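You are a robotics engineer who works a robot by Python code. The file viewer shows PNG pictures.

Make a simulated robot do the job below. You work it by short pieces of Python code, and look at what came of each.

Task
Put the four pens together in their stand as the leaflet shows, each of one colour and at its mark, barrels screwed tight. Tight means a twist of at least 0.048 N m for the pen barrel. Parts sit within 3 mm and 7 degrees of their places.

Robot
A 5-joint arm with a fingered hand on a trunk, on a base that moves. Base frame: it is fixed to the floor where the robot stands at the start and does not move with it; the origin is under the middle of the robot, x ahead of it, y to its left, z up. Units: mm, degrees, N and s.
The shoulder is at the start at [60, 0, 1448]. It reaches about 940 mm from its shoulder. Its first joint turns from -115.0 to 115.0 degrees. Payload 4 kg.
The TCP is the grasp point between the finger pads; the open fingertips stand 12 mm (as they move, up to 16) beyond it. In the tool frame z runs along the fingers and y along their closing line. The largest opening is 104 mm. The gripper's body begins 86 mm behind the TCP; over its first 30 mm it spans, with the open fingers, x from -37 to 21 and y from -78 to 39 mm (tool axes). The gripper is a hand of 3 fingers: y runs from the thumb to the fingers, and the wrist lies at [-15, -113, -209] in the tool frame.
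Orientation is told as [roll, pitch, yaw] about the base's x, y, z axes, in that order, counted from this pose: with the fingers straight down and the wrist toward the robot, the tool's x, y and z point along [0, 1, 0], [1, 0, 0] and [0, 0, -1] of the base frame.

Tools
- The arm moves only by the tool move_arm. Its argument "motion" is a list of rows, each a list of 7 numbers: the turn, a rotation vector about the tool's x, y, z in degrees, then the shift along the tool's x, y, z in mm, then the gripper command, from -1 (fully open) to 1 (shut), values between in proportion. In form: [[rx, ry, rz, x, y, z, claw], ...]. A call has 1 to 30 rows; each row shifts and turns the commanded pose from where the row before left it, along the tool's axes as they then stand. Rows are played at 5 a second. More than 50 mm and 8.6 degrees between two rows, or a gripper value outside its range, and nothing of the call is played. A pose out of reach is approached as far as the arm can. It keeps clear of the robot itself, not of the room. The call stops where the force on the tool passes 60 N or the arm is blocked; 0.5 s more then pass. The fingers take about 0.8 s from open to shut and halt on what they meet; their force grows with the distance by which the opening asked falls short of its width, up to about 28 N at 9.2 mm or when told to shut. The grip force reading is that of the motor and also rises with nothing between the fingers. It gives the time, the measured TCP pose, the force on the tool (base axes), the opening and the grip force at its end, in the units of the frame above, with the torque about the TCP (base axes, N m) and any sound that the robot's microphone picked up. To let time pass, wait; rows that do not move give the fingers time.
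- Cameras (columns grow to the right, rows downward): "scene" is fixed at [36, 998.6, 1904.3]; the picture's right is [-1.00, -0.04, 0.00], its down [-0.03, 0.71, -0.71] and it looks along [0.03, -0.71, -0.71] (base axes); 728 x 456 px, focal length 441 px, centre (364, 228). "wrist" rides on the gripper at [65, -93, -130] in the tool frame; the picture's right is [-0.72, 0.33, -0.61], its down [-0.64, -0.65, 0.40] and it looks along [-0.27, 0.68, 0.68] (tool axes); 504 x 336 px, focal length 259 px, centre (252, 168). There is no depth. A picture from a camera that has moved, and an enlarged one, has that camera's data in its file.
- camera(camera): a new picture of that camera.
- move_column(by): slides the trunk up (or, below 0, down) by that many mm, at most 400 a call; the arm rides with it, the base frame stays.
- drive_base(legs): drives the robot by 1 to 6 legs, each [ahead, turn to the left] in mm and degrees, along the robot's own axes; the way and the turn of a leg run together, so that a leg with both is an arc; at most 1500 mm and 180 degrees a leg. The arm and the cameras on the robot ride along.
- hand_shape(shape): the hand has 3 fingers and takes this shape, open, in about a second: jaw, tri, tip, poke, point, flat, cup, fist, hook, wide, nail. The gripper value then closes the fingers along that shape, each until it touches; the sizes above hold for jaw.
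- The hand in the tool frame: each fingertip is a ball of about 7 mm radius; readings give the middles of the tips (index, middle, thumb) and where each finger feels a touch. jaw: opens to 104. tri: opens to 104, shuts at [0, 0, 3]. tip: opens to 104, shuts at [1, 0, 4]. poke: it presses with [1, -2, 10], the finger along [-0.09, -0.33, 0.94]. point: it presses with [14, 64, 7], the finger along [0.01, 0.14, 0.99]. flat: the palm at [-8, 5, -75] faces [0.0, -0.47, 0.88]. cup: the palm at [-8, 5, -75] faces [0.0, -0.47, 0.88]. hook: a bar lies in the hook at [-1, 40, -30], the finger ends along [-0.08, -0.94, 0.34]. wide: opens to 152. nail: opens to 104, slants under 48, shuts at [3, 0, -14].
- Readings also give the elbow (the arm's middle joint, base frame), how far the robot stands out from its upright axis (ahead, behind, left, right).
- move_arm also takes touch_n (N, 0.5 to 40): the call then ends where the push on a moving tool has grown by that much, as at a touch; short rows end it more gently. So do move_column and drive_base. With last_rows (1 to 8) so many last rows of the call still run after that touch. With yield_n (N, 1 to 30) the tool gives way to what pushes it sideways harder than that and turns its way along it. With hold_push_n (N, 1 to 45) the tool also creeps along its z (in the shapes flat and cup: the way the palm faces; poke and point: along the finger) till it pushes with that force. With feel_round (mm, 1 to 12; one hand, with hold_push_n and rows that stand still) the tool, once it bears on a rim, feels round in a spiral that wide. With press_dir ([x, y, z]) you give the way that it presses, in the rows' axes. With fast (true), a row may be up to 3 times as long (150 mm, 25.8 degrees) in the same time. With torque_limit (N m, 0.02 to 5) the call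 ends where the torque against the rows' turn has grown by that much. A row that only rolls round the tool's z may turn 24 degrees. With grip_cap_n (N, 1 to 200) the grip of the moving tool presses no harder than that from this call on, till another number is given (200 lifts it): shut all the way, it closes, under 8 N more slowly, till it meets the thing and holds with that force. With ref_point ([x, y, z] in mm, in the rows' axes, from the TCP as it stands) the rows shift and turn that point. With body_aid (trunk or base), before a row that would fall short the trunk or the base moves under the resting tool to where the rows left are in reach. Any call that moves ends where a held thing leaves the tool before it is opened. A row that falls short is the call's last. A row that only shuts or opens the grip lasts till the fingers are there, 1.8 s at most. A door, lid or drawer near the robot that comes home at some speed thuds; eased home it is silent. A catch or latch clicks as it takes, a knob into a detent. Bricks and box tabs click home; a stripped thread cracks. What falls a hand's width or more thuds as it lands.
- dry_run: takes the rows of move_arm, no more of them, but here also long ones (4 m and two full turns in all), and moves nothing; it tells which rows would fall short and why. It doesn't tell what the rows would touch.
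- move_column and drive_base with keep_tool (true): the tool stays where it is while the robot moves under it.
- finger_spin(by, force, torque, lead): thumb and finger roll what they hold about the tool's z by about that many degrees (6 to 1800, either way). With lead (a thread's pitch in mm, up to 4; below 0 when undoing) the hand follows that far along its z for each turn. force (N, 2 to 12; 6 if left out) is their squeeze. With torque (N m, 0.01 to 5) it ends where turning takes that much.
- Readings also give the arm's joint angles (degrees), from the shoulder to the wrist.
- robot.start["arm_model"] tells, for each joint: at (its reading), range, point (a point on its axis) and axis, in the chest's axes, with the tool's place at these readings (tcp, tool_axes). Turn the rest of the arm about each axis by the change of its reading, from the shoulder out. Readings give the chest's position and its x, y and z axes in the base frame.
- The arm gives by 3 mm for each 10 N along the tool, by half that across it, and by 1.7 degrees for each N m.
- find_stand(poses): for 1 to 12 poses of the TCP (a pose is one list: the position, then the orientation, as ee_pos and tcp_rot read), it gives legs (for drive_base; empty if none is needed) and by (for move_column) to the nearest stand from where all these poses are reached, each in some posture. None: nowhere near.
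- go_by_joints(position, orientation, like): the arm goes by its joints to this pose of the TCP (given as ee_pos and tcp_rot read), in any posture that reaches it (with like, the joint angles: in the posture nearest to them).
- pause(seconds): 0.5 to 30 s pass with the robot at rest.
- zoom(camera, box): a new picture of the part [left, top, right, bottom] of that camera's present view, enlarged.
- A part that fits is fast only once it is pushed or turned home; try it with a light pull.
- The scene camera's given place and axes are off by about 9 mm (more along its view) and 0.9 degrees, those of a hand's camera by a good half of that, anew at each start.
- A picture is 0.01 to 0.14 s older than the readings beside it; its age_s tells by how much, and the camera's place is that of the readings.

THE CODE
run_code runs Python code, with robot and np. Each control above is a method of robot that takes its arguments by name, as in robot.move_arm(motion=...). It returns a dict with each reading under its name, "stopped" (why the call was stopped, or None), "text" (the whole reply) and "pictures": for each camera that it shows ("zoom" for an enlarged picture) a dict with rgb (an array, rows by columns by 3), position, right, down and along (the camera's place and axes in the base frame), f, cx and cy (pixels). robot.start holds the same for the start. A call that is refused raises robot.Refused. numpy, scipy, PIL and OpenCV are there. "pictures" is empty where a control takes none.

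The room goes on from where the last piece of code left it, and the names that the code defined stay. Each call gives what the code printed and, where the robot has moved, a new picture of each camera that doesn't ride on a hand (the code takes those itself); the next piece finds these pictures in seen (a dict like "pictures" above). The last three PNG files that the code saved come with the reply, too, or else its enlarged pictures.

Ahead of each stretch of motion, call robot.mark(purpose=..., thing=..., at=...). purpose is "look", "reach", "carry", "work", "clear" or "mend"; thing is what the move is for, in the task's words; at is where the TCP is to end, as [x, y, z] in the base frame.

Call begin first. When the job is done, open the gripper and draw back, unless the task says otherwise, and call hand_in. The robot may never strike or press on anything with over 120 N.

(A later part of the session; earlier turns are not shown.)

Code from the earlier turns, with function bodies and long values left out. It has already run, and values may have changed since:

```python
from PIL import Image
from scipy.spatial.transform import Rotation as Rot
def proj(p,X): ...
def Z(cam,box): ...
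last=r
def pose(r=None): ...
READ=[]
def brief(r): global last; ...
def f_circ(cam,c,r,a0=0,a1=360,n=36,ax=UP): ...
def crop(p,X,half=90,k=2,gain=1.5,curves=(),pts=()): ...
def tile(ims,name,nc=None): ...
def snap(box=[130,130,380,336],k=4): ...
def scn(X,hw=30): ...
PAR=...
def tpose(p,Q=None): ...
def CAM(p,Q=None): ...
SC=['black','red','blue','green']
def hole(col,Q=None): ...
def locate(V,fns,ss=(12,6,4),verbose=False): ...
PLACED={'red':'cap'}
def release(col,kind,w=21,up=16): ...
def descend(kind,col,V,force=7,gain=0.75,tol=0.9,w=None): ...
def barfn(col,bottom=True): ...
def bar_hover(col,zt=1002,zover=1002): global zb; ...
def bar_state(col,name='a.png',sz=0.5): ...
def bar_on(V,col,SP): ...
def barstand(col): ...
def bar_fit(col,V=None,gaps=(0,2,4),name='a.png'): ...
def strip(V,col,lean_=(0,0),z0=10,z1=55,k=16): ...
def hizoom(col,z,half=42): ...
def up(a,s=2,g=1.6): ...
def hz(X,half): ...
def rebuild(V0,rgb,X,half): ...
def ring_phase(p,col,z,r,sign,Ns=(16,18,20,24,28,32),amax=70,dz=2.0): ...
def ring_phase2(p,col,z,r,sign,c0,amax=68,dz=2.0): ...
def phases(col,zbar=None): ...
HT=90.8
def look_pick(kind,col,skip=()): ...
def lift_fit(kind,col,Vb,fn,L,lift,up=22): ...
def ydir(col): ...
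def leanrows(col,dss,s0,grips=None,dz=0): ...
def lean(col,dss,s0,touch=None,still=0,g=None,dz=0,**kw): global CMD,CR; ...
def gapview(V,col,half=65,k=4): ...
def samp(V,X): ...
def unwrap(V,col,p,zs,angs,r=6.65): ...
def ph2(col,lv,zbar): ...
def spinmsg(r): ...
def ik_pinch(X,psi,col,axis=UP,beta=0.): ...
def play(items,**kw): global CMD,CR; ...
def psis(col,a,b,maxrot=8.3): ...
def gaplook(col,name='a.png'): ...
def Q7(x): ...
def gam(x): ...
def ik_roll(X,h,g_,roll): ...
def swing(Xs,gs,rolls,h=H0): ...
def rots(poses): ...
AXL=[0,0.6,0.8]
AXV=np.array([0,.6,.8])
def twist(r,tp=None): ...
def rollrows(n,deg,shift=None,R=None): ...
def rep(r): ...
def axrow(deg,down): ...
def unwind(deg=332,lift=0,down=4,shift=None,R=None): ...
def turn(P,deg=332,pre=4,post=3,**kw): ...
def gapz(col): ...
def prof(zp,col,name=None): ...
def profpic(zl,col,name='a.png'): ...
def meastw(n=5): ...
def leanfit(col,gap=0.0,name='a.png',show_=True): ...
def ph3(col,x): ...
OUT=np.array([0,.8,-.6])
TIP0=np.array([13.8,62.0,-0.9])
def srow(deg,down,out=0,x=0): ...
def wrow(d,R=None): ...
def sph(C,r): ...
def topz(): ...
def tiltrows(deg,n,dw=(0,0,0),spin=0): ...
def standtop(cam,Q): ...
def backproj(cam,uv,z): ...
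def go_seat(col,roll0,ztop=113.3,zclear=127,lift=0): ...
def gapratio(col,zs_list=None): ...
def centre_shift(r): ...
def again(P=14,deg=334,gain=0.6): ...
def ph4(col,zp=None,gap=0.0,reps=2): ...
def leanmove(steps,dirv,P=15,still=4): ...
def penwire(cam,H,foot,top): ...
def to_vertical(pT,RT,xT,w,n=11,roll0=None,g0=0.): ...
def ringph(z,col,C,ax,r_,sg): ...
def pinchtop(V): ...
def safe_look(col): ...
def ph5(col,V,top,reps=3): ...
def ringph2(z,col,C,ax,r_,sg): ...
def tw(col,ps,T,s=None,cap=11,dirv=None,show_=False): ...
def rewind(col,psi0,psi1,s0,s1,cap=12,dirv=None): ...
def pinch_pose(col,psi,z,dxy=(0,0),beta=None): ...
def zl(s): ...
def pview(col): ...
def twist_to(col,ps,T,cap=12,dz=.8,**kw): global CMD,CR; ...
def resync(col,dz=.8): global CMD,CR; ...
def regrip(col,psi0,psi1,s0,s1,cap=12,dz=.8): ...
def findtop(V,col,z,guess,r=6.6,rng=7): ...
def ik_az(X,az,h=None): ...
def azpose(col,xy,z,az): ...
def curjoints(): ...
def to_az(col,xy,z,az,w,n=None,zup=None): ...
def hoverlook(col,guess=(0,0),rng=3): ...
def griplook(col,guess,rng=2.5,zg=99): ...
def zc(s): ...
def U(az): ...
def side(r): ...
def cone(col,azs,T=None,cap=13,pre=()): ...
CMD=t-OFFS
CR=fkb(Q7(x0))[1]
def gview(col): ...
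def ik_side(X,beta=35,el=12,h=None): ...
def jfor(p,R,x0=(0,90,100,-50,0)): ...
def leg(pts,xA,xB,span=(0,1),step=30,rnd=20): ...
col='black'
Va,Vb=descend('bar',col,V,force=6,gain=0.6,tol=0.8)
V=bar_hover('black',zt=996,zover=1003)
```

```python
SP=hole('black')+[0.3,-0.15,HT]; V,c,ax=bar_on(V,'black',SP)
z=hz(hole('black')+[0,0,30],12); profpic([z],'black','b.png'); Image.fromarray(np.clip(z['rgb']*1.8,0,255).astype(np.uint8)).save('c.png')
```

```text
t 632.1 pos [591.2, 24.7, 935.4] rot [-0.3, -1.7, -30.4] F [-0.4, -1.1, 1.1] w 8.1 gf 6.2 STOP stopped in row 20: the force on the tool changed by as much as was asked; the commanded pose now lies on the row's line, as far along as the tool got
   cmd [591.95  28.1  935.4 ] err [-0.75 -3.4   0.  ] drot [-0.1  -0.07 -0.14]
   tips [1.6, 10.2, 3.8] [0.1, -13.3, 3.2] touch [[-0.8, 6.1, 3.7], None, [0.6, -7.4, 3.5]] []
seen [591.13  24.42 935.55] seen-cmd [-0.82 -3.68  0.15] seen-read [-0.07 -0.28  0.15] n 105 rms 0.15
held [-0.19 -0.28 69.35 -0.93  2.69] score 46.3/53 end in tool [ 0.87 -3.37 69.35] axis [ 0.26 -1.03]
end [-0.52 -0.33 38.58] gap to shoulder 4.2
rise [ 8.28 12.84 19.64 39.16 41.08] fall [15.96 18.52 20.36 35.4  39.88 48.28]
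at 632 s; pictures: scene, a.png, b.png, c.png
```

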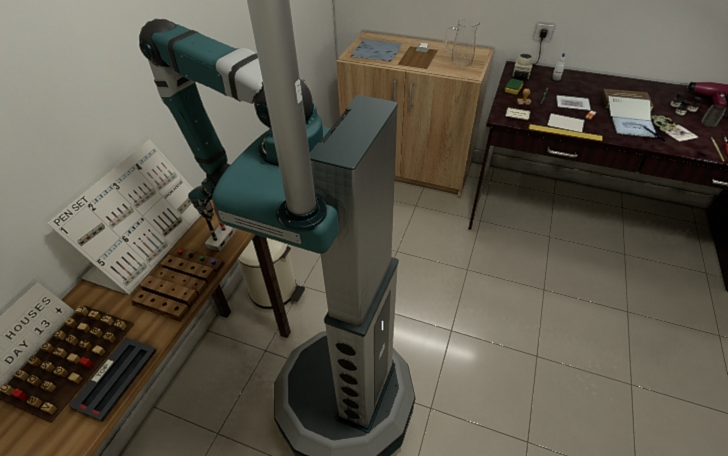

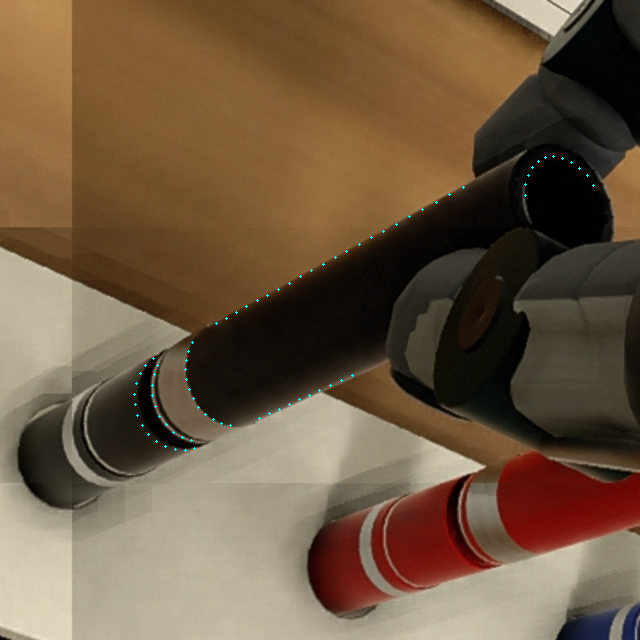

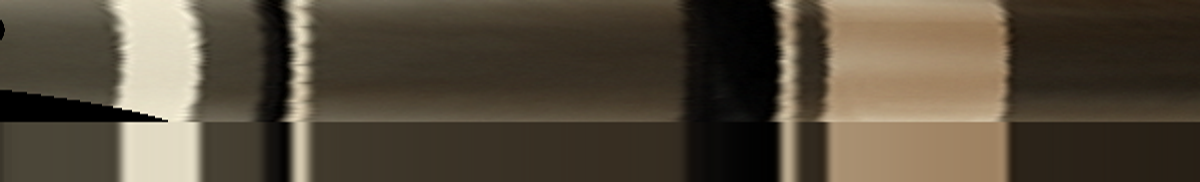

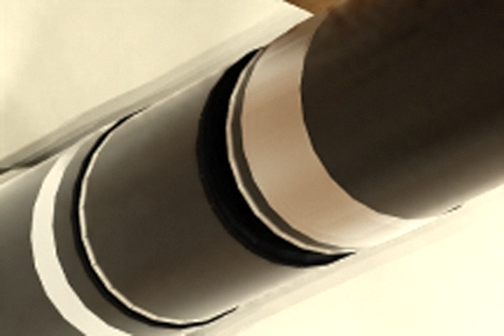

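```python
r=release('black','bar',up=44); PLACED['black']='bar'
COL='black'; SEAT=TIP0+3*OUT; TIPL=SEAT.tolist(); OFFS=np.array([-0.2,-2.3,-0.6])
robot.mark(purpose='reach',thing='black pen barrel',at=ik_roll(hole(COL)+[0,0,116]-OFFS,SEAT,0,-165)[0].tolist())
r=brief(robot.hand_shape(shape='point')); GRIP=-1
x0=curjoints(); g0_=gam(x0); X0=CMD+CR@SEAT; H=hole(COL); X1=H+[0,0,131]-OFFS; n=8; u=np.arange(1,n+1)/n; s=u*u*(3-2*u)
poses=swing([np.r_[X0[:2]+(X1-X0)[:2]*a,X0[2]+(X1-X0)[2]*b] for a,b in zip(s,u)],g0_*(1-u),x0[4]+(-165-x0[4])*u,SEAT)
poses+=[ik_roll(H+[0,0,z]-OFFS,SEAT,0,-165)[:2] for z in(125,120.5,116.5)]; print(rots(poses),X0-H)
r=play([(p,-1) for p in poses],fast=True); rep(r)
V=snap([110,110,400,336],k=4); tile([crop(V,proj(CAM(V),H+[0,0,100]) if 'fns' in V else (V['rgb'].shape[1]/2,V['rgb'].shape[0]/2),440,1,1.4)],'a.png')
```

```text
t 634.4 pos [591.0, 26.3, 980.7] rot [-0.3, -1.7, -30.4] F [0.4, 0.2, -0.5] w 19.9 gf 0.1  
   cmd [591.95  28.1  979.4 ] err [-0.95 -1.8   1.3 ] drot [-0.1  -0.07 -0.14]
t 636.0 pos [591.1, 26.2, 980.6] rot [-0.3, -1.7, -30.4] F [-0.4, 0.1, -0.5] w 0.0 gf 0.0  
(array([20.7, 21. , 21.3, 21.8, 22.1, 22.4, 22.6, 22.5,  0. ,  0. ,  0. ]), array([19.4, 18.3, 15.3, 11.8, 11. , 14.3, 18.7, 21.8,  6. ,  4.5,  4. ])) [ 63.34 -18.21 156.34]
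t 638.7 pos [638.9, 2.2, 984.8] rot [0.2, 36.1, 139.9] F [0.3, -0.3, 11.0] w 95.9 gf 0.1  
   tips [14.1, 57.1, 1.8] [17.4, 30.7, -26.6] touch [[16.8, 61.6, 7.2], None, None] T [0.15, 0.53, 0.04] []
   tip [14.1 57.1  1.8] over hole [  4.21  -5.37 122.2 ] roll -165.3 meanF None T [0.15, 0.53, 0.04] twist 0.032 0.032 touch [16.8, 61.6, 7.2] []
at 639 s; pictures: scene, a.png
```

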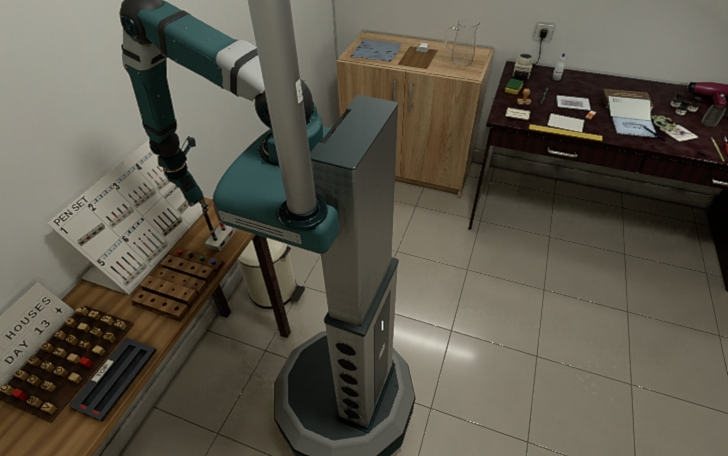

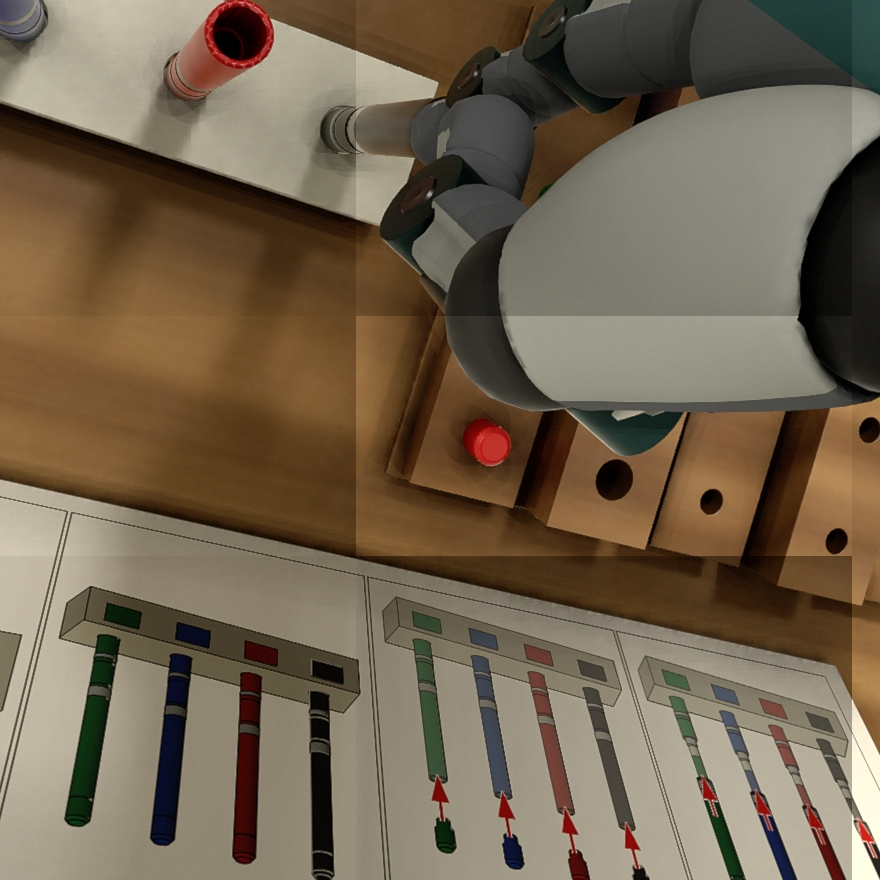

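```python
for i,r_ in enumerate(READ):
    if r_.get('shape')=='point':
        p,R=pose(r_); tp=np.array(r_['fingertips'][0]); c_=min(SC,key=lambda c:np.linalg.norm((p+R@tp-hole(c))[:2]))
        print(i,r_['time'],c_,tp,np.round(p+R@tp-hole(c_),1),'roll',r_['joint angles'][6],'F',r_['contact_force'],'touch',r_.get('touch',[None])[0] if r_.get('touch') else None,'w',r_['gripper_width'])
z=Z('wrist',[175,110,265,170]); Image.fromarray(np.clip(z['rgb']*1.6,0,255).astype(np.uint8)).resize((1008,672)).save('a.png')
z=Z('scene',[180,185,240,255]); Image.fromarray(np.clip(z['rgb']*1.6,0,255).astype(np.uint8)).save('b.png')
```

```text
158 398.5 blue [13.8 66.1 -1.8] [  2.7   5.4 133.3] roll -100.0 F [-0.4, -0.9, 0.1] touch None w 0.0
159 400.7 blue [13.8 62.4  0.3] [  3.   -0.8 121.8] roll -166.0 F [0.6, 0.4, 1.3] touch [18.7, 68.5, 5.3] w 95.9
160 402.4 blue [13.7 62.1 -1. ] [  1.4   0.  118.7] roll -165.8 F [-0.8, 0.0, 7.0] touch [14.8, 66.2, 0.4] w 95.9
161 407.7 blue [13.6 62.4 -1.3] [  3.1  -1.2 118.4] roll 28.1 F [-0.2, -0.1, 9.0] touch [13.4, 66.1, 1.3] w 95.9
162 411.7 blue [14.2 62.3 -0.6] [ -0.8   0.5 116.3] roll 167.0 F [0.9, -0.1, 8.7] touch [13.5, 64.6, 2.2] w 0.1
163 412.7 blue [12.5 64.3 -0.6] [ -1.    2.3 122.9] roll 166.9 F [0.3, 0.5, 0.0] touch None w 0.1
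164 416.6 blue [13.2 62.8  0.4] [ -0.   -0.6 118.6] roll -166.0 F [0.2, 0.4, -0.2] touch None w 96.1
165 422.2 blue [13.8 63.3 -1.2] [  1.4  -0.6 116.5] roll 1.4 F [-0.2, -0.3, 6.7] touch [14.5, 65.4, 0.8] w 0.0
166 427.1 blue [13.9 61.8 -0.1] [  0.7  -1.  115.5] roll 166.8 F [0.2, 0.1, 11.5] touch [14.3, 66.3, 1.1] w 95.9
167 431.3 blue [13.4 59.8  0.2] [  2.1   1.5 116.7] roll -165.6 F [-0.5, 0.6, 7.1] touch [12.9, 64.9, 1.4] w 95.9
168 436.8 blue [13.4 63.8 -1.2] [  4.2  -1.  113.7] roll -7.1 F [-0.9, 0.8, 12.1] touch [13.6, 67.2, 0.3] w 0.0
169 441.5 blue [13.  63.6  0.6] [ -0.5   3.9 111.6] roll 167.1 F [0.5, 0.6, 15.4] touch [12.8, 65.7, 0.8] w 96.0
170 444.2 blue [13.3 63.3 -1.1] [ -1.    4.6 113.6] roll 167.1 F [0.2, 0.2, 14.5] touch [13.1, 65.1, -0.2] w 95.9
171 447.3 blue [14.3 61.4  0.7] [ -1.2   1.7 115.1] roll -41.2 F [1.1, -1.0, 7.0] touch [13.5, 65.7, 1.6] w 95.9
172 449.2 blue [13.  63.1  0.1] [  0.9   1.  113.3] roll -41.2 F [-0.7, 0.7, 26.2] touch [12.7, 65.0, 1.5] w 95.9
173 453.2 blue [13.1 61.   0. ] [  2.9   6.  112.8] roll 78.4 F [-0.5, 0.8, 24.8] touch [12.0, 65.1, 0.4] w 95.9
174 456.0 blue [13.6 65.2 -1.1] [  2.6   2.1 112.1] roll 78.5 F [0.5, 0.9, 25.9] touch [12.3, 67.6, -0.4] w 0.0
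175 456.9 blue [12.6 65.2 -1.9] [  0.7  -0.3 115. ] roll 85.0 F [-0.3, -0.5, 7.2] touch [11.5, 69.3, 0.2] w 0.0
176 459.2 blue [14.1 63.4 -0.1] [  4.1   1.2 113.5] roll 85.2 F [0.3, -0.5, 7.0] touch [12.6, 65.9, 1.4] w 0.0
177 461.3 blue [14.7 57.4  2. ] [  8.8   4.9 112.8] roll 84.7 F [2.1, 1.0, 42.2] touch [13.9, 60.0, 2.0] w 96.0
178 464.4 blue [10.1 66.1 -1.7] [ -6.6   9.3 106.3] roll 127.4 F [-4.2, -1.9, 32.8] touch [10.8, 67.0, -4.3] w 0.0
179 466.1 blue [14.1 63.9 -0.2] [  3.    3.2 108.5] roll 128.3 F [-5.0, -0.2, 10.7] touch [14.4, 64.4, -2.8] w 0.0
180 467.4 blue [13.8 63.4  0. ] [  5.    4.4 108.8] roll 128.3 F [-3.8, -0.4, -0.9] touch [13.4, 64.1, -3.0] w 0.0
181 471.5 blue [14.2 61.8  1. ] [  5.1   2.7 112.4] roll 128.1 F [-2.8, -0.5, 0.1] touch [14.5, 63.0, -3.0] w 96.1
182 473.6 blue [14.2 61.8  1. ] [  8.7   5.5 110.4] roll 128.5 F [-2.4, -1.9, 0.6] touch [14.4, 63.3, -2.5] w 96.1
183 476.6 blue [13.5 64.2 -1.3] [ -0.8   5.2 114.6] roll 157.9 F [-2.7, 3.6, -0.3] touch [14.0, 66.3, -3.3] w 0.1
184 478.7 blue [14.3 61.7 -0.3] [  3.4  -4.2 116. ] roll 157.6 F [-0.2, 0.3, -0.6] touch None w 0.1
185 481.9 blue [13.9 63.  -0.2] [  1.2  -0.8 125.7] roll 157.6 F [0.6, 0.9, -0.8] touch None w 0.1
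186 485.8 green [14.6 60.9  1.1] [  1.7  -2.7 117. ] roll -165.1 F [-0.2, -0.3, 5.6] touch [14.1, 64.3, 1.9] w 95.9
187 490.8 green [13.6 61.8  0.3] [ -0.4   3.3 116. ] roll -5.8 F [0.0, 0.0, 11.5] touch [14.1, 65.3, 1.0] w 95.9
188 495.2 green [14.3 63.3 -0.6] [  2.8   0.6 116.7] roll 168.5 F [-0.2, -1.1, 11.2] touch [14.9, 65.8, 0.6] w 0.0
189 499.2 green [13.8 59.7  1.1] [  4.3  -1.1 116. ] roll -166.2 F [0.4, 0.0, 7.1] touch [13.7, 64.1, 1.8] w 96.1
190 504.3 green [13.7 63.9 -1.3] [ -0.2  -0.4 116.2] roll 2.6 F [-1.1, -1.1, 11.7] touch [12.9, 68.0, -0.2] w 96.1
191 508.6 green [13.  62.9 -1.1] [  0.5   2.5 115.3] roll 168.8 F [-0.8, 0.9, 11.4] touch [12.3, 65.8, 1.6] w 96.1
192 512.6 green [14.1 59.9  0.8] [  4.6  -4.  116.6] roll -166.2 F [-0.3, 0.8, 5.7] touch [14.0, 64.7, 1.8] w 96.1
193 517.6 green [12.9 62.7  0. ] [  0.7   1.3 114.4] roll 2.5 F [-0.2, 0.0, 11.0] touch [13.9, 65.3, 2.1] w 0.1
194 521.9 green [12.7 63.8 -0.2] [  0.5   1.7 113.7] roll 168.6 F [0.4, -0.7, 13.4] touch [14.1, 65.2, 2.2] w 0.1
195 524.1 green [14.1 59.9  0.7] [  7.6   2.5 115.1] roll 107.9 F [0.7, -0.8, 8.8] touch [14.7, 62.3, 3.0] w 96.0
196 526.5 green [13.1 61.5  1.3] [  9.6  13.6 113.3] roll 109.2 F [1.1, 0.0, 16.1] touch [13.9, 64.8, 2.6] w 0.3
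197 528.2 green [14.3 62.6 -1.1] [  9.   15.9 114.5] roll 109.6 F [0.6, -0.9, 14.4] touch [13.1, 66.8, 0.0] w 0.3
198 530.0 green [14.1 62.2  0.2] [  9.5  17.8 115.4] roll 109.9 F [0.3, -1.0, 13.8] touch [15.1, 67.2, 0.8] w 96.0
199 532.4 green [14.1 62.2  0.2] [  9.7  18.4 111.8] roll 143.3 F [0.3, -0.6, 18.0] touch [14.3, 66.2, 0.5] w 96.0
200 533.6 green [12.7 61.3  0.9] [ 10.7  19.3 112.9] roll 163.9 F [0.3, -1.5, 15.1] touch [14.3, 64.5, 3.2] w 96.0
201 534.5 green [13.  61.5  0.3] [ 10.7  18.6 112.3] roll 170.0 F [-0.3, -0.9, 17.5] touch [14.4, 64.6, 1.3] w 96.0
202 536.4 green [13.8 63.8  0. ] [ -1.4   1.6 131.7] roll 168.3 F [0.2, 0.1, -0.9] touch None w 0.0
248 636.0 black [14.1 67.1 -2.4] [ 64.9 -21.4 157.4] roll -0.5 F [-0.4, 0.1, -0.5] touch None w 0.0
249 638.7 black [14.1 57.1  1.8] [  4.2  -5.4 122.2] roll -165.3 F [0.3, -0.3, 11.0] touch [16.8, 61.6, 7.2] w 95.9
at 639 s; pictures: a.png, b.png
```

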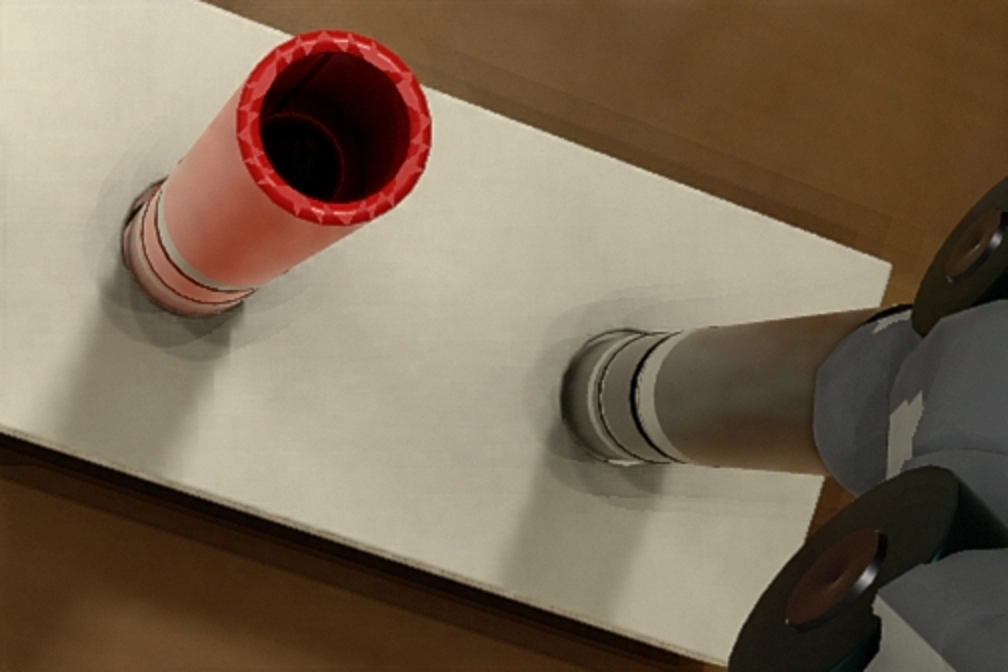

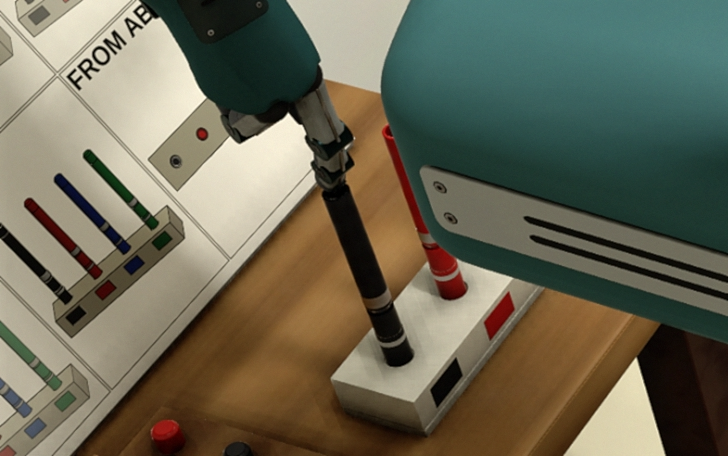

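```python
V=snap([60,90,330,260],k=4); locate(V,[standtop],ss=(14,7,4)); cam=CAM(V); t,R=tpose(V); H=hole('black')
tp=t+R@np.array(last['fingertips'][0]); print('tip seen over hole',tp-H,'cam over hole',cam['position']-H)
cv=[proj(cam,F[0]) for _,F in standtop(cam,PAR)]+[proj(cam,f_circ(cam,H+[0,0,z],6.6)[0]) for z in(0,34.4,113.3)]+[proj(cam,f_circ(cam,hole('red')+[0,0,z],6.6)[0]) for z in(0,113.3)]+[proj(cam,tp[None])]
tile([crop(V,proj(cam,H+[0,-8,80]),220,2.2,1.5,curves=cv)],'a.png')
z=Z('scene',[197,203,221,219]); Image.fromarray(np.clip(z['rgb']*1.8,0,255).astype(np.uint8)).save('b.png')
```

```text
seen [638.83  -0.21 984.  ] seen-cmd [-1.93 -4.69  2.76] seen-read [-0.07 -2.41 -0.8 ] n 27 rms 0.07
tip seen over hole [  4.18  -7.87 121.31] cam over hole [  9.25 -73.87 320.03]
at 639 s; pictures: a.png, b.png
```

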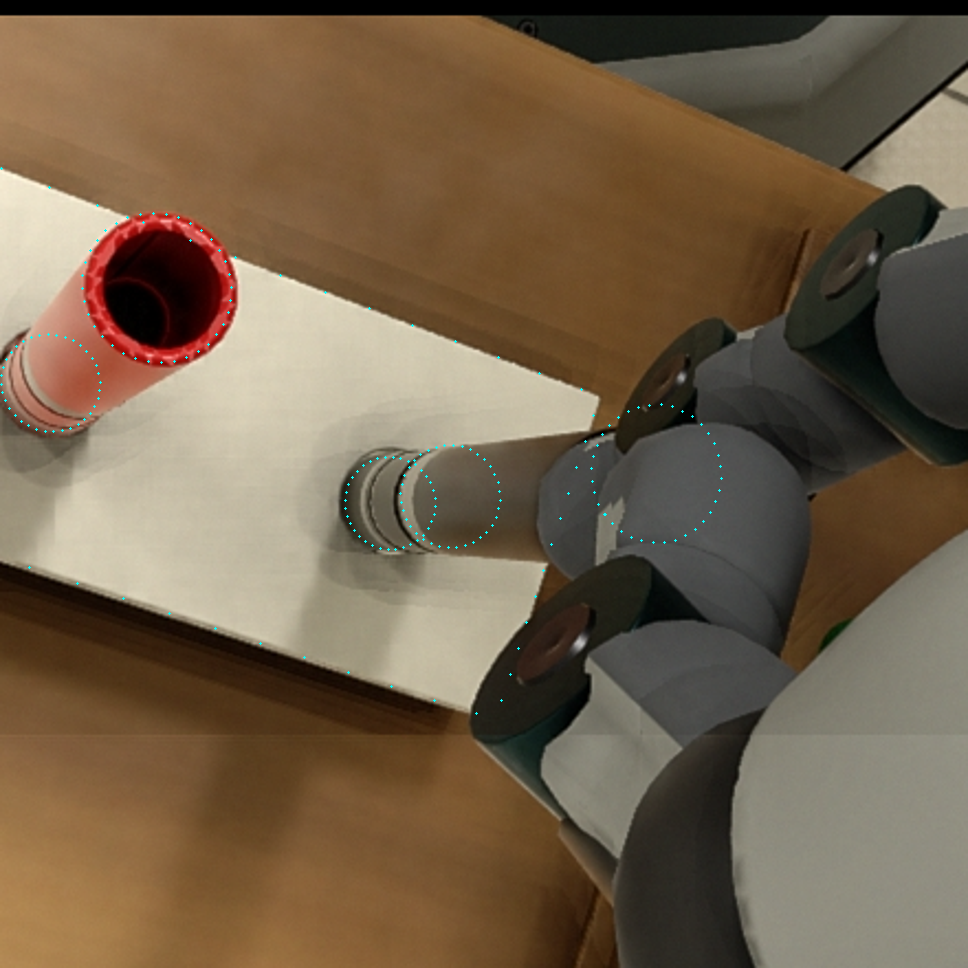

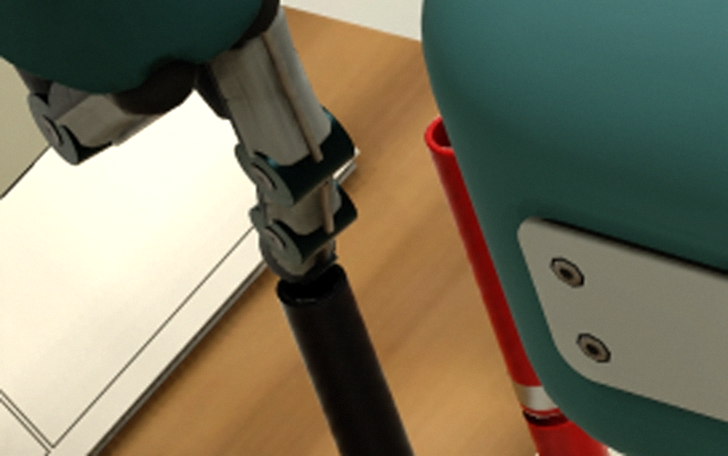

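```python
def turn2(P,shift,deg=333,pre=3):
    R=pose()[1]; n=int(np.ceil(deg/8.4)); rows=[wrow(np.array(shift,float)/pre,R)]*pre+[axrow(deg/n,0)]*n; out=[]
    for part in(rows[:len(rows)//2+2],rows[len(rows)//2+2:]):
        r=robot.move_arm(motion=part,hold_push_n=P,press_dir=AXL,ref_point=TIPL); out.append(r)
        p,R_=pose(r)
        if r['stopped'] or (p+R_@np.array(r['fingertips'][0])-hole(COL))[2]<108: break
    for r in out: brief(r); rep(r)
    return out[-1]
robot.mark(purpose='work',thing='black pen barrel',at=ik_roll(hole(COL)+[0,0,113]-OFFS,SEAT,0,168)[0].tolist())
r=turn2(14,[1.5,2.2,0])
z=Z('scene',[195,203,231,253]); Image.fromarray(np.clip(z['rgb']*1.8,0,255).astype(np.uint8)).save('b.png')
```

```text
t 643.9 pos [541.0, 38.5, 985.6] rot [-0.2, 35.2, -26.4] F [-0.1, -0.7, 12.8] w 0.2 gf 0.3  
   tip [13.2 64.  -0.1] over hole [  2.64   1.22 121.21] roll -6.3 meanF None T [-0.12, -0.68, 0.04] twist 0.078 0.078 touch [17.0, 70.2, 4.2] []
t 648.6 pos [645.8, 30.4, 980.5] rot [-0.2, 36.2, 166.9] F [0.6, 0.0, 12.1] w 96.0 gf 0.2  
   tip [14.1 62.4  0. ] over hole [  2.49   2.24 116.06] roll 169.1 meanF None T [-0.01, 0.66, 0.03] twist 0.029 0.029 touch [13.6, 65.9, 0.6] []
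at 649 s; pictures: scene, b.png
```

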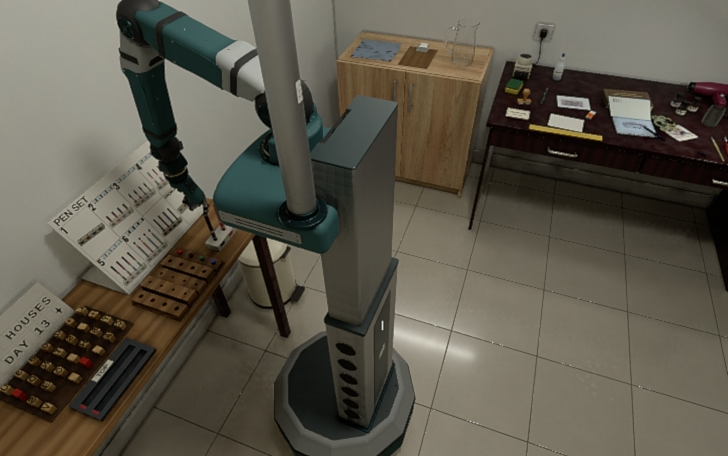

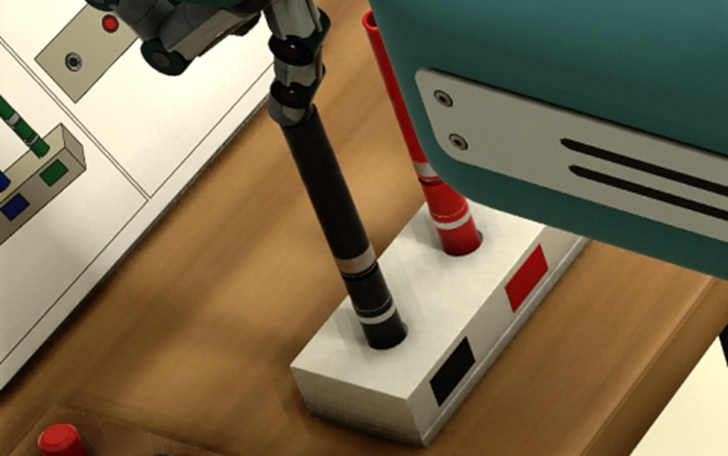

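```python
def sgap(col,name='b.png'):
    zl=[]
    for _ in range(3):
        p=scn(hole(col)+[0,0,33],hw=11); zl.append(p['rgb'].astype(float))
    im=np.mean(zl,0); Image.fromarray(np.clip(im*1.9,0,255).astype(np.uint8)).save(name); return im
g0im=sgap('black','c.png')
r=again(14); g1im=sgap('black','b.png')
z=gapz('black'); profpic([z],'black','a.png')
```

```text
Traceback (most recent call last):
  File "code246", line 6, in <module>
    g0im=sgap('black','c.png')
  File "code246", line 4, in sgap
    p=scn(hole(col)+[0,0,33],hw=11); zl.append(p['rgb'].astype(float))
  File "code22", line 3, in scn
    u,v=proj(corr(S['pictures']['scene'],cs),X); p=Z('scene',[u-hw,v-hw*.626,u+hw,v+hw*.626]); p['cam']='scene'; return p
                  ~^^^^^^^^^^^^
IndexError: invalid index to scalar variable.
at 649 s; pictures: none, as the robot has not moved
```

```python
def sgap(col,name='b.png'):
    box={'black':[214,228,234,241],'red':[220,221,240,234]}[col]
    im=np.mean([Z('scene',box)['rgb'].astype(float) for _ in range(3)],0); Image.fromarray(np.clip(im*1.9,0,255).astype(np.uint8)).save(name); return im
g0im=sgap('black','c.png')
r=again(14); g1im=sgap('black','b.png')
z=gapz('black'); profpic([z],'black','a.png')
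```

```text
recentre [ 0.34 -1.23  0.  ]
t 652.7 pos [642.0, 3.5, 983.5] rot [0.3, 36.4, 141.0] F [-0.7, -1.2, 13.5] w 96.0 gf 0.0  
   tip [14.4 57.6  1.8] over hole [  6.6   -5.   120.39] roll -166.2 meanF None T [0.13, 0.56, 0.07] twist 0.005 0.005 touch [19.3, 61.9, 7.3] []
t 657.8 pos [543.1, 43.0, 983.4] rot [0.0, 35.7, -34.1] F [-0.3, -0.1, 10.6] w 96.0 gf 0.0  
   tip [12.6 63.1  0.2] over hole [  1.4   -1.06 118.87] roll 1.5 meanF None T [-0.13, -0.57, 0.03] twist 0.040 0.040 touch [16.9, 67.9, 4.6] []
t 662.3 pos [646.1, 27.9, 980.8] rot [-0.2, 36.3, 166.9] F [0.5, -0.2, 12.5] w 0.0 gf 0.1  
   tip [13.9 61.9  0.3] over hole [  3.46  -0.21 116.33] roll 168.7 meanF None T [0.03, 0.65, 0.02] twist 0.009 0.009 touch [12.5, 64.6, 2.9] []
rise [16.56 23.36 39.4  41.24] fall [19.36 22.04 24.64 37.76 47.48]
at 662 s; pictures: scene, c.png, b.png, a.png
```

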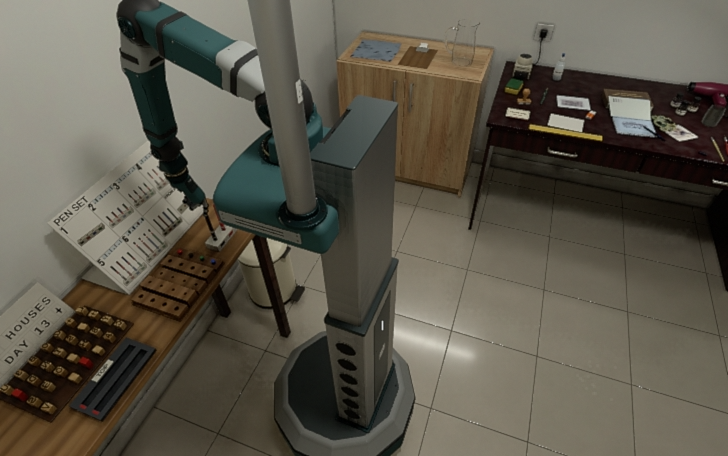

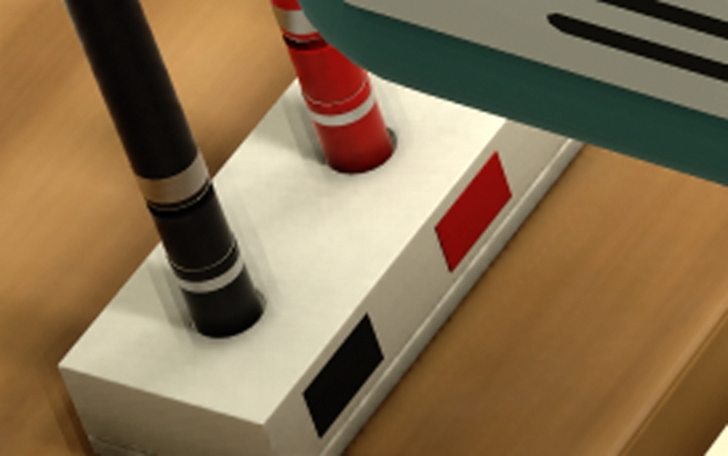

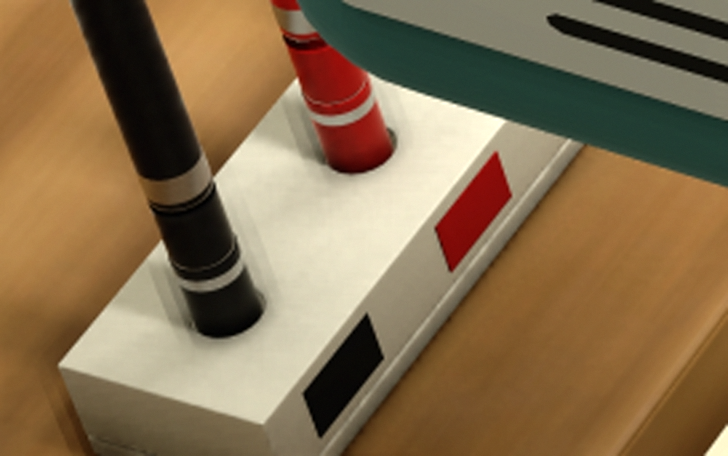

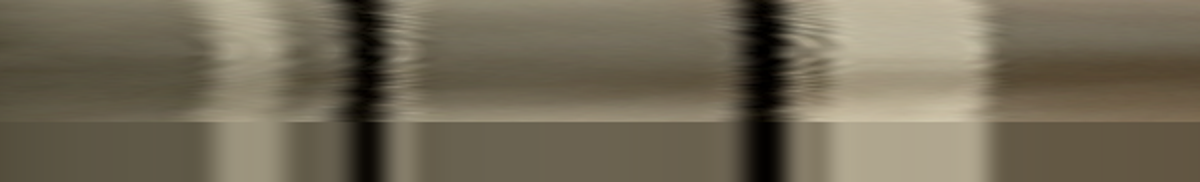

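```python
def again2(extra,P=14,deg=334,gain=0.6,down=8.0):
    d,R=centre_shift(last); sh=d*gain+np.r_[extra,0]; print('   recentre',sh)
    unwind(deg,lift=12,down=down,shift=sh,R=R); return turn2(P,[0,0,0],deg=deg,pre=2)
r=again2([2.0,2.2]); g2im=sgap('black','b.png')
z=gapz('black'); profpic([z],'black','a.png')
```

```text
recentre [2.13 2.48 0.  ]
t 666.4 pos [645.2, 4.9, 983.6] rot [0.3, 36.5, 141.0] F [0.5, -0.3, 10.4] w 95.9 gf 0.0  
   tip [12.7 58.3  1.8] over hole [ 10.48  -1.97 119.99] roll -165.9 meanF None T [0.25, 0.44, 0.0] twist -0.004 -0.004 touch [9.9, 63.9, 7.4] []
t 671.4 pos [546.6, 44.0, 983.6] rot [0.1, 35.5, -34.1] F [0.9, 0.7, 13.3] w 95.9 gf 0.0  
   tip [14.2 62.7  0.4] over hole [  5.55   1.43 119.34] roll 1.9 meanF None T [-0.22, -0.67, 0.03] twist -0.020 -0.020 touch [14.4, 67.0, 4.6] []
t 675.6 pos [648.8, 29.5, 982.5] rot [-0.1, 36.3, 167.2] F [1.2, -1.1, 12.1] w 95.9 gf 0.1  
   tip [13.9 63.4  0.1] over hole [  4.87   1.42 117.32] roll 168.9 meanF None T [-0.05, 0.65, 0.03] twist -0.031 -0.031 touch [14.8, 67.5, 3.2] []
rise [20.76 28.16 45.8  47.68] fall [23.96 26.88 29.44 44.24 46.8  54.72]
at 676 s; pictures: scene, b.png, a.png
```

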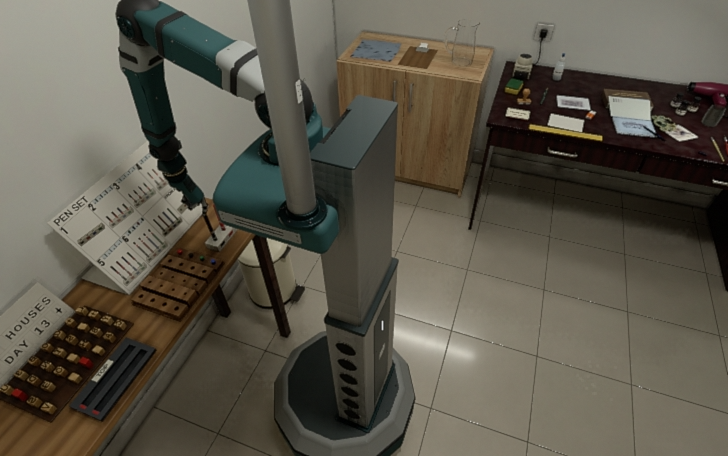

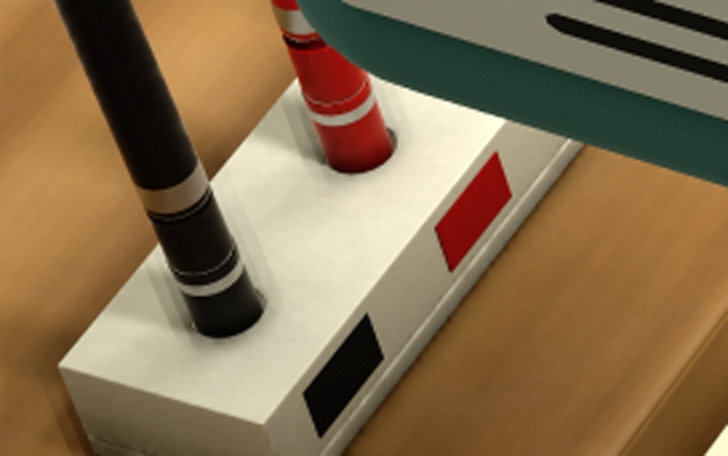

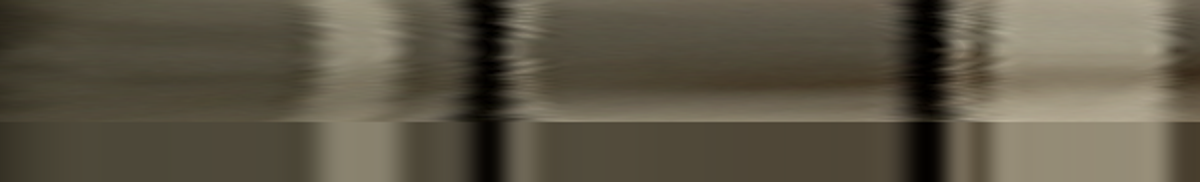

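```python
def unwind2(deg=334,lift=14,shift=(0,0,0)):
    R=pose()[1]; n=int(np.ceil(deg/24.5)); rows=[axrow(0,-lift*.6),axrow(0,-lift*.4)]; Rr=R.copy()
    for i in range(n):
        row=axrow(-deg/n,0); row[3:6]=[float(x) for x in np.array(row[3:6])+Rr.T@np.array(shift)/n]; Rr=Rr@Rot.from_rotvec(np.radians(-AXV*deg/n)).as_matrix(); rows.append(row)
    r=brief(robot.move_arm(motion=rows,ref_point=TIPL,fast=True)); rep(r); return r
d,R=centre_shift(last); print(d)
r=unwind2(334,15,d*.8)
g3im=sgap('black','b.png')
V=snap([60,70,330,260],k=4); locate(V,[standtop],ss=(14,7,4)); cam=CAM(V); t,R=tpose(V); H=hole('black')
tp=t+R@np.array(last['fingertips'][0]); print('tip seen over hole',tp-H,'cam over hole',cam['position']-H)
cv=[proj(cam,F[0]) for _,F in standtop(cam,PAR)]+[proj(cam,f_circ(cam,H+[0,0,z],6.6)[0]) for z in(0,34.4,111)]+[proj(cam,f_circ(cam,hole('red')+[0,0,z],6.6)[0]) for z in(0,113.3)]+[proj(cam,tp[None])]
tile([crop(V,proj(cam,H+[0,-8,80]),220,2.2,1.5,curves=cv)],'c.png')
profpic([hz(hole('black')+[0,0,30],10) for _ in range(2)],'black','a.png')
```

```text
[-2.49 -0.86  0.  ]
t 679.4 pos [644.5, 3.9, 994.5] rot [0.0, 36.9, 141.0] F [-0.2, -0.7, -0.5] w 95.9 gf 0.1  
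   tip [13.  62.9  0. ] over hole [  6.13  -0.38 129.19] roll -166.1 meanF None T [-0.01, 0.01, 0.02] twist -0.017 -0.017 touch None []
seen [643.03   0.9  994.34] seen-cmd [ 2.28 -3.58 13.1 ] seen-read [-1.47 -3.   -0.16] n 36 rms 0.08
tip seen over hole [  4.67  -3.29 129.08] cam over hole [ 12.68 -72.84 330.16]
rise [11.88 19.36 36.68 38.6 ] fall [14.96 17.88 20.68 35.08 37.76 45.48]
rise [11.88 19.36 36.68 38.64] fall [15.   17.92 20.68 35.08 37.76 45.48]
at 679 s; pictures: scene, b.png, c.png, a.png
```

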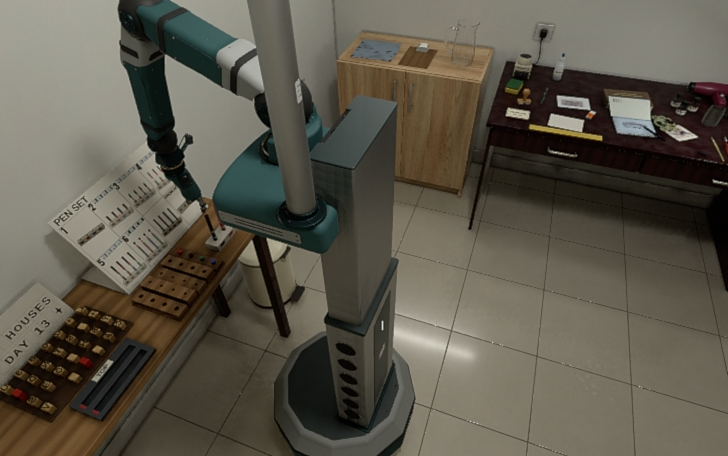

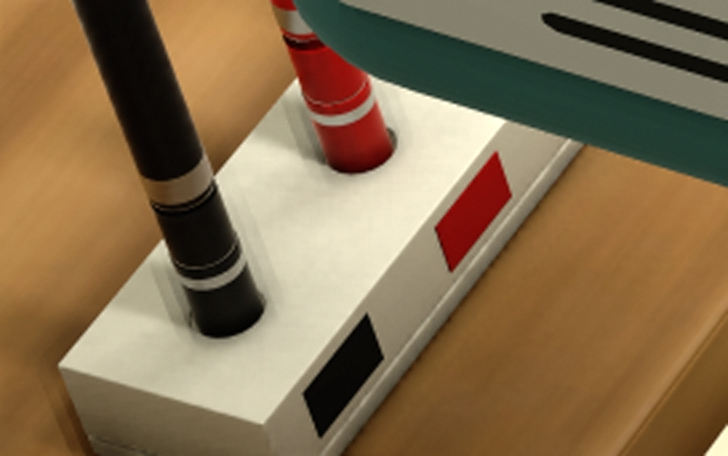

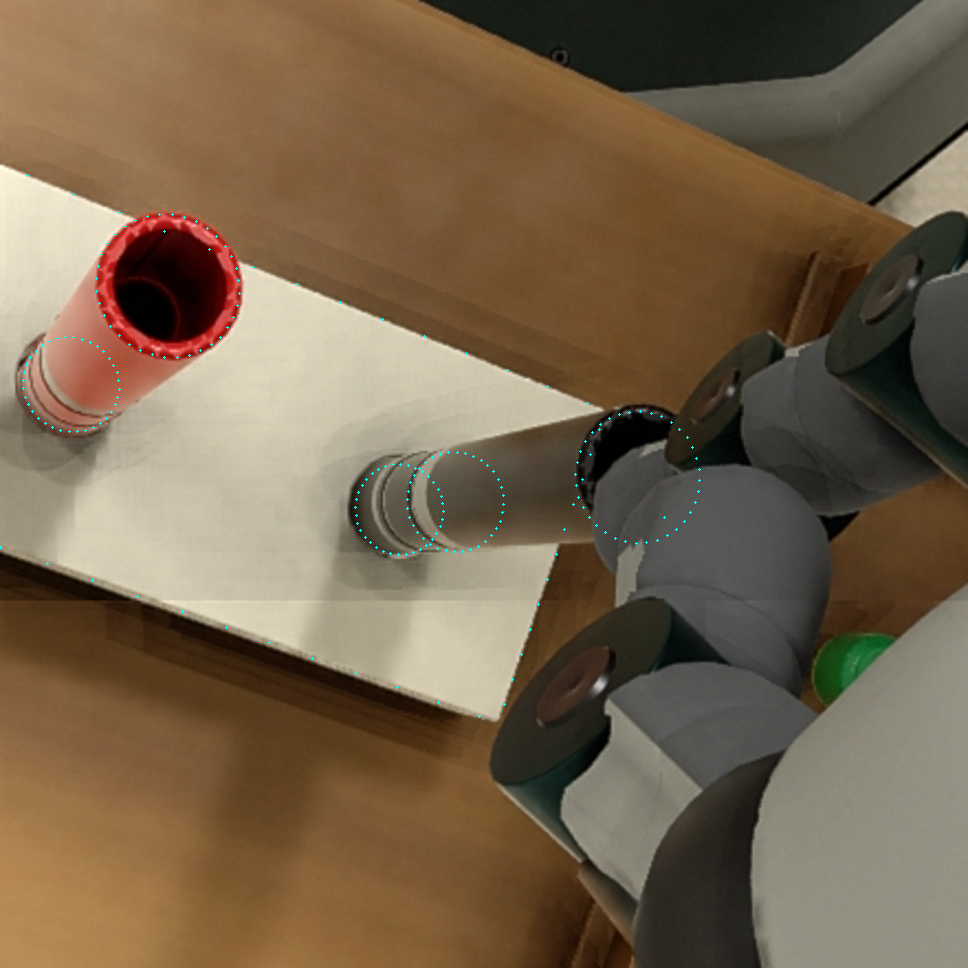

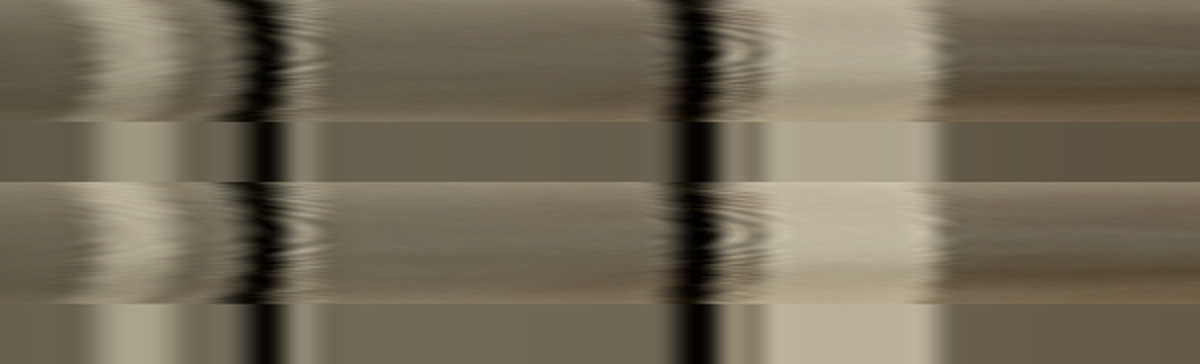

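```python
full=robot.camera(camera='wrist')['pictures']['wrist']; Image.fromarray(np.clip(full['rgb']*1.4,0,255).astype(np.uint8)).resize((1008,672)).save('c.png')
ims=[]
for c_ in('black','blue','green'):
    try:
        z=hz(hole(c_)+[0,0,30],10); ims.append(up(z['rgb'],1,1.8)); print(c_); profpic([z],c_,'a.png')
    except Exception as e: print(c_,e)
tile(ims,'b.png')
```

```text
black
rise [11.88 19.36 36.68 38.6 ] fall [14.96 17.92 20.68 35.08 37.76 45.48]
blue
rise [ 8.76 17.08 33.68] fall [11.84 15.2  19.   32.2  41.72]
green
rise [14.28 21.4  37.44 39.08] fall [17.28 20.12 22.32 36.6  38.24 46.04]
at 679 s; pictures: c.png, a.png, b.png
```

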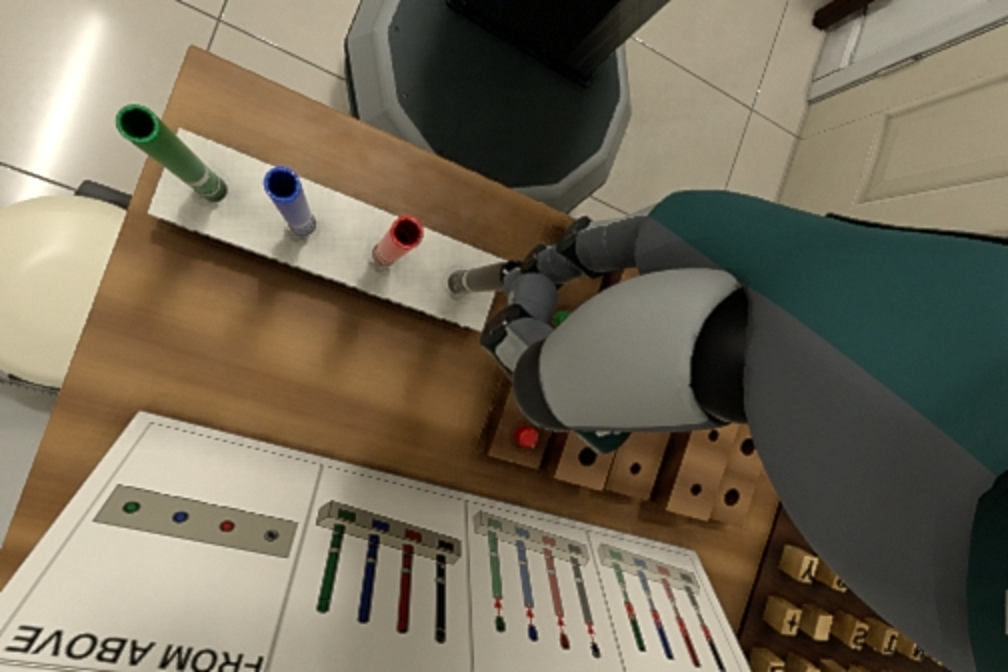

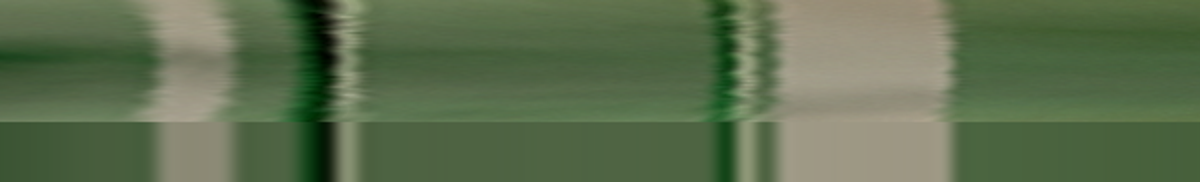

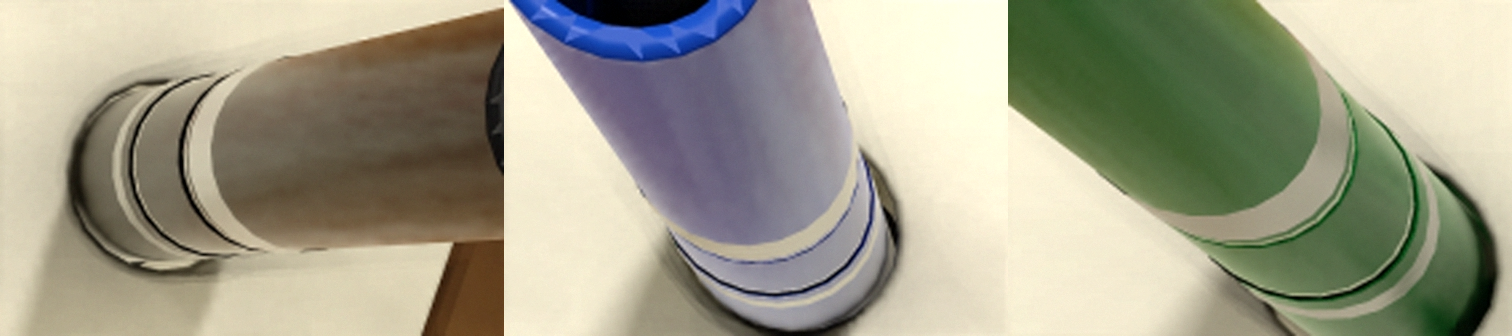

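```python
robot.mark(purpose='work',thing='black pen barrel',at=ik_roll(hole(COL)+[0,0,113]-OFFS,SEAT,0,168)[0].tolist())
R=pose()[1]
r=brief(robot.move_arm(motion=[wrow([-3.4,2.0,-3],R),wrow([-1.3,0.9,-4],R),wrow([0,0,-4],R),wrow([0,0,-2.5],R)])); rep(r)
r=turn2(14,[0,0,0],deg=334,pre=2)
z=gapz('black'); profpic([z],'black','a.png'); Image.fromarray(np.clip(z['rgb']*1.8,0,255).astype(np.uint8)).save('b.png')
```

```text
t 680.6 pos [639.4, 6.4, 981.0] rot [0.1, 36.7, 140.9] F [-0.2, 0.5, 3.4] w 95.9 gf 0.0  
   tip [13.  62.9  0. ] over hole [  0.95   2.29 115.88] roll -165.7 meanF None T [0.08, 0.09, 0.03] twist 0.049 0.049 touch [12.7, 66.8, 2.5] []
t 685.7 pos [539.9, 45.8, 978.4] rot [0.1, 35.4, -34.3] F [-0.2, 0.2, 13.1] w 0.0 gf 0.0  
   tip [14.6 62.4 -0.5] over hole [ -0.7    3.19 115.14] roll 1.9 meanF None T [-0.25, -0.64, 0.04] twist 0.033 0.033 touch [14.2, 66.7, 1.6] []
t 690.0 pos [643.3, 29.6, 978.0] rot [-0.3, 36.1, 166.9] F [-0.9, -0.4, 12.3] w 96.3 gf 0.0  
   tip [12.8 63.3 -0.4] over hole [ -0.71   2.94 113.43] roll 169.1 meanF None T [-0.05, 0.72, -0.01] twist -0.030 -0.030 touch [13.3, 66.0, 0.3] []
rise [ 8.6  21.16 28.84 46.   47.84] fall [24.44 27.4  30.08 45.   46.96 55.12]
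at 690 s; pictures: scene, a.png, b.png
```

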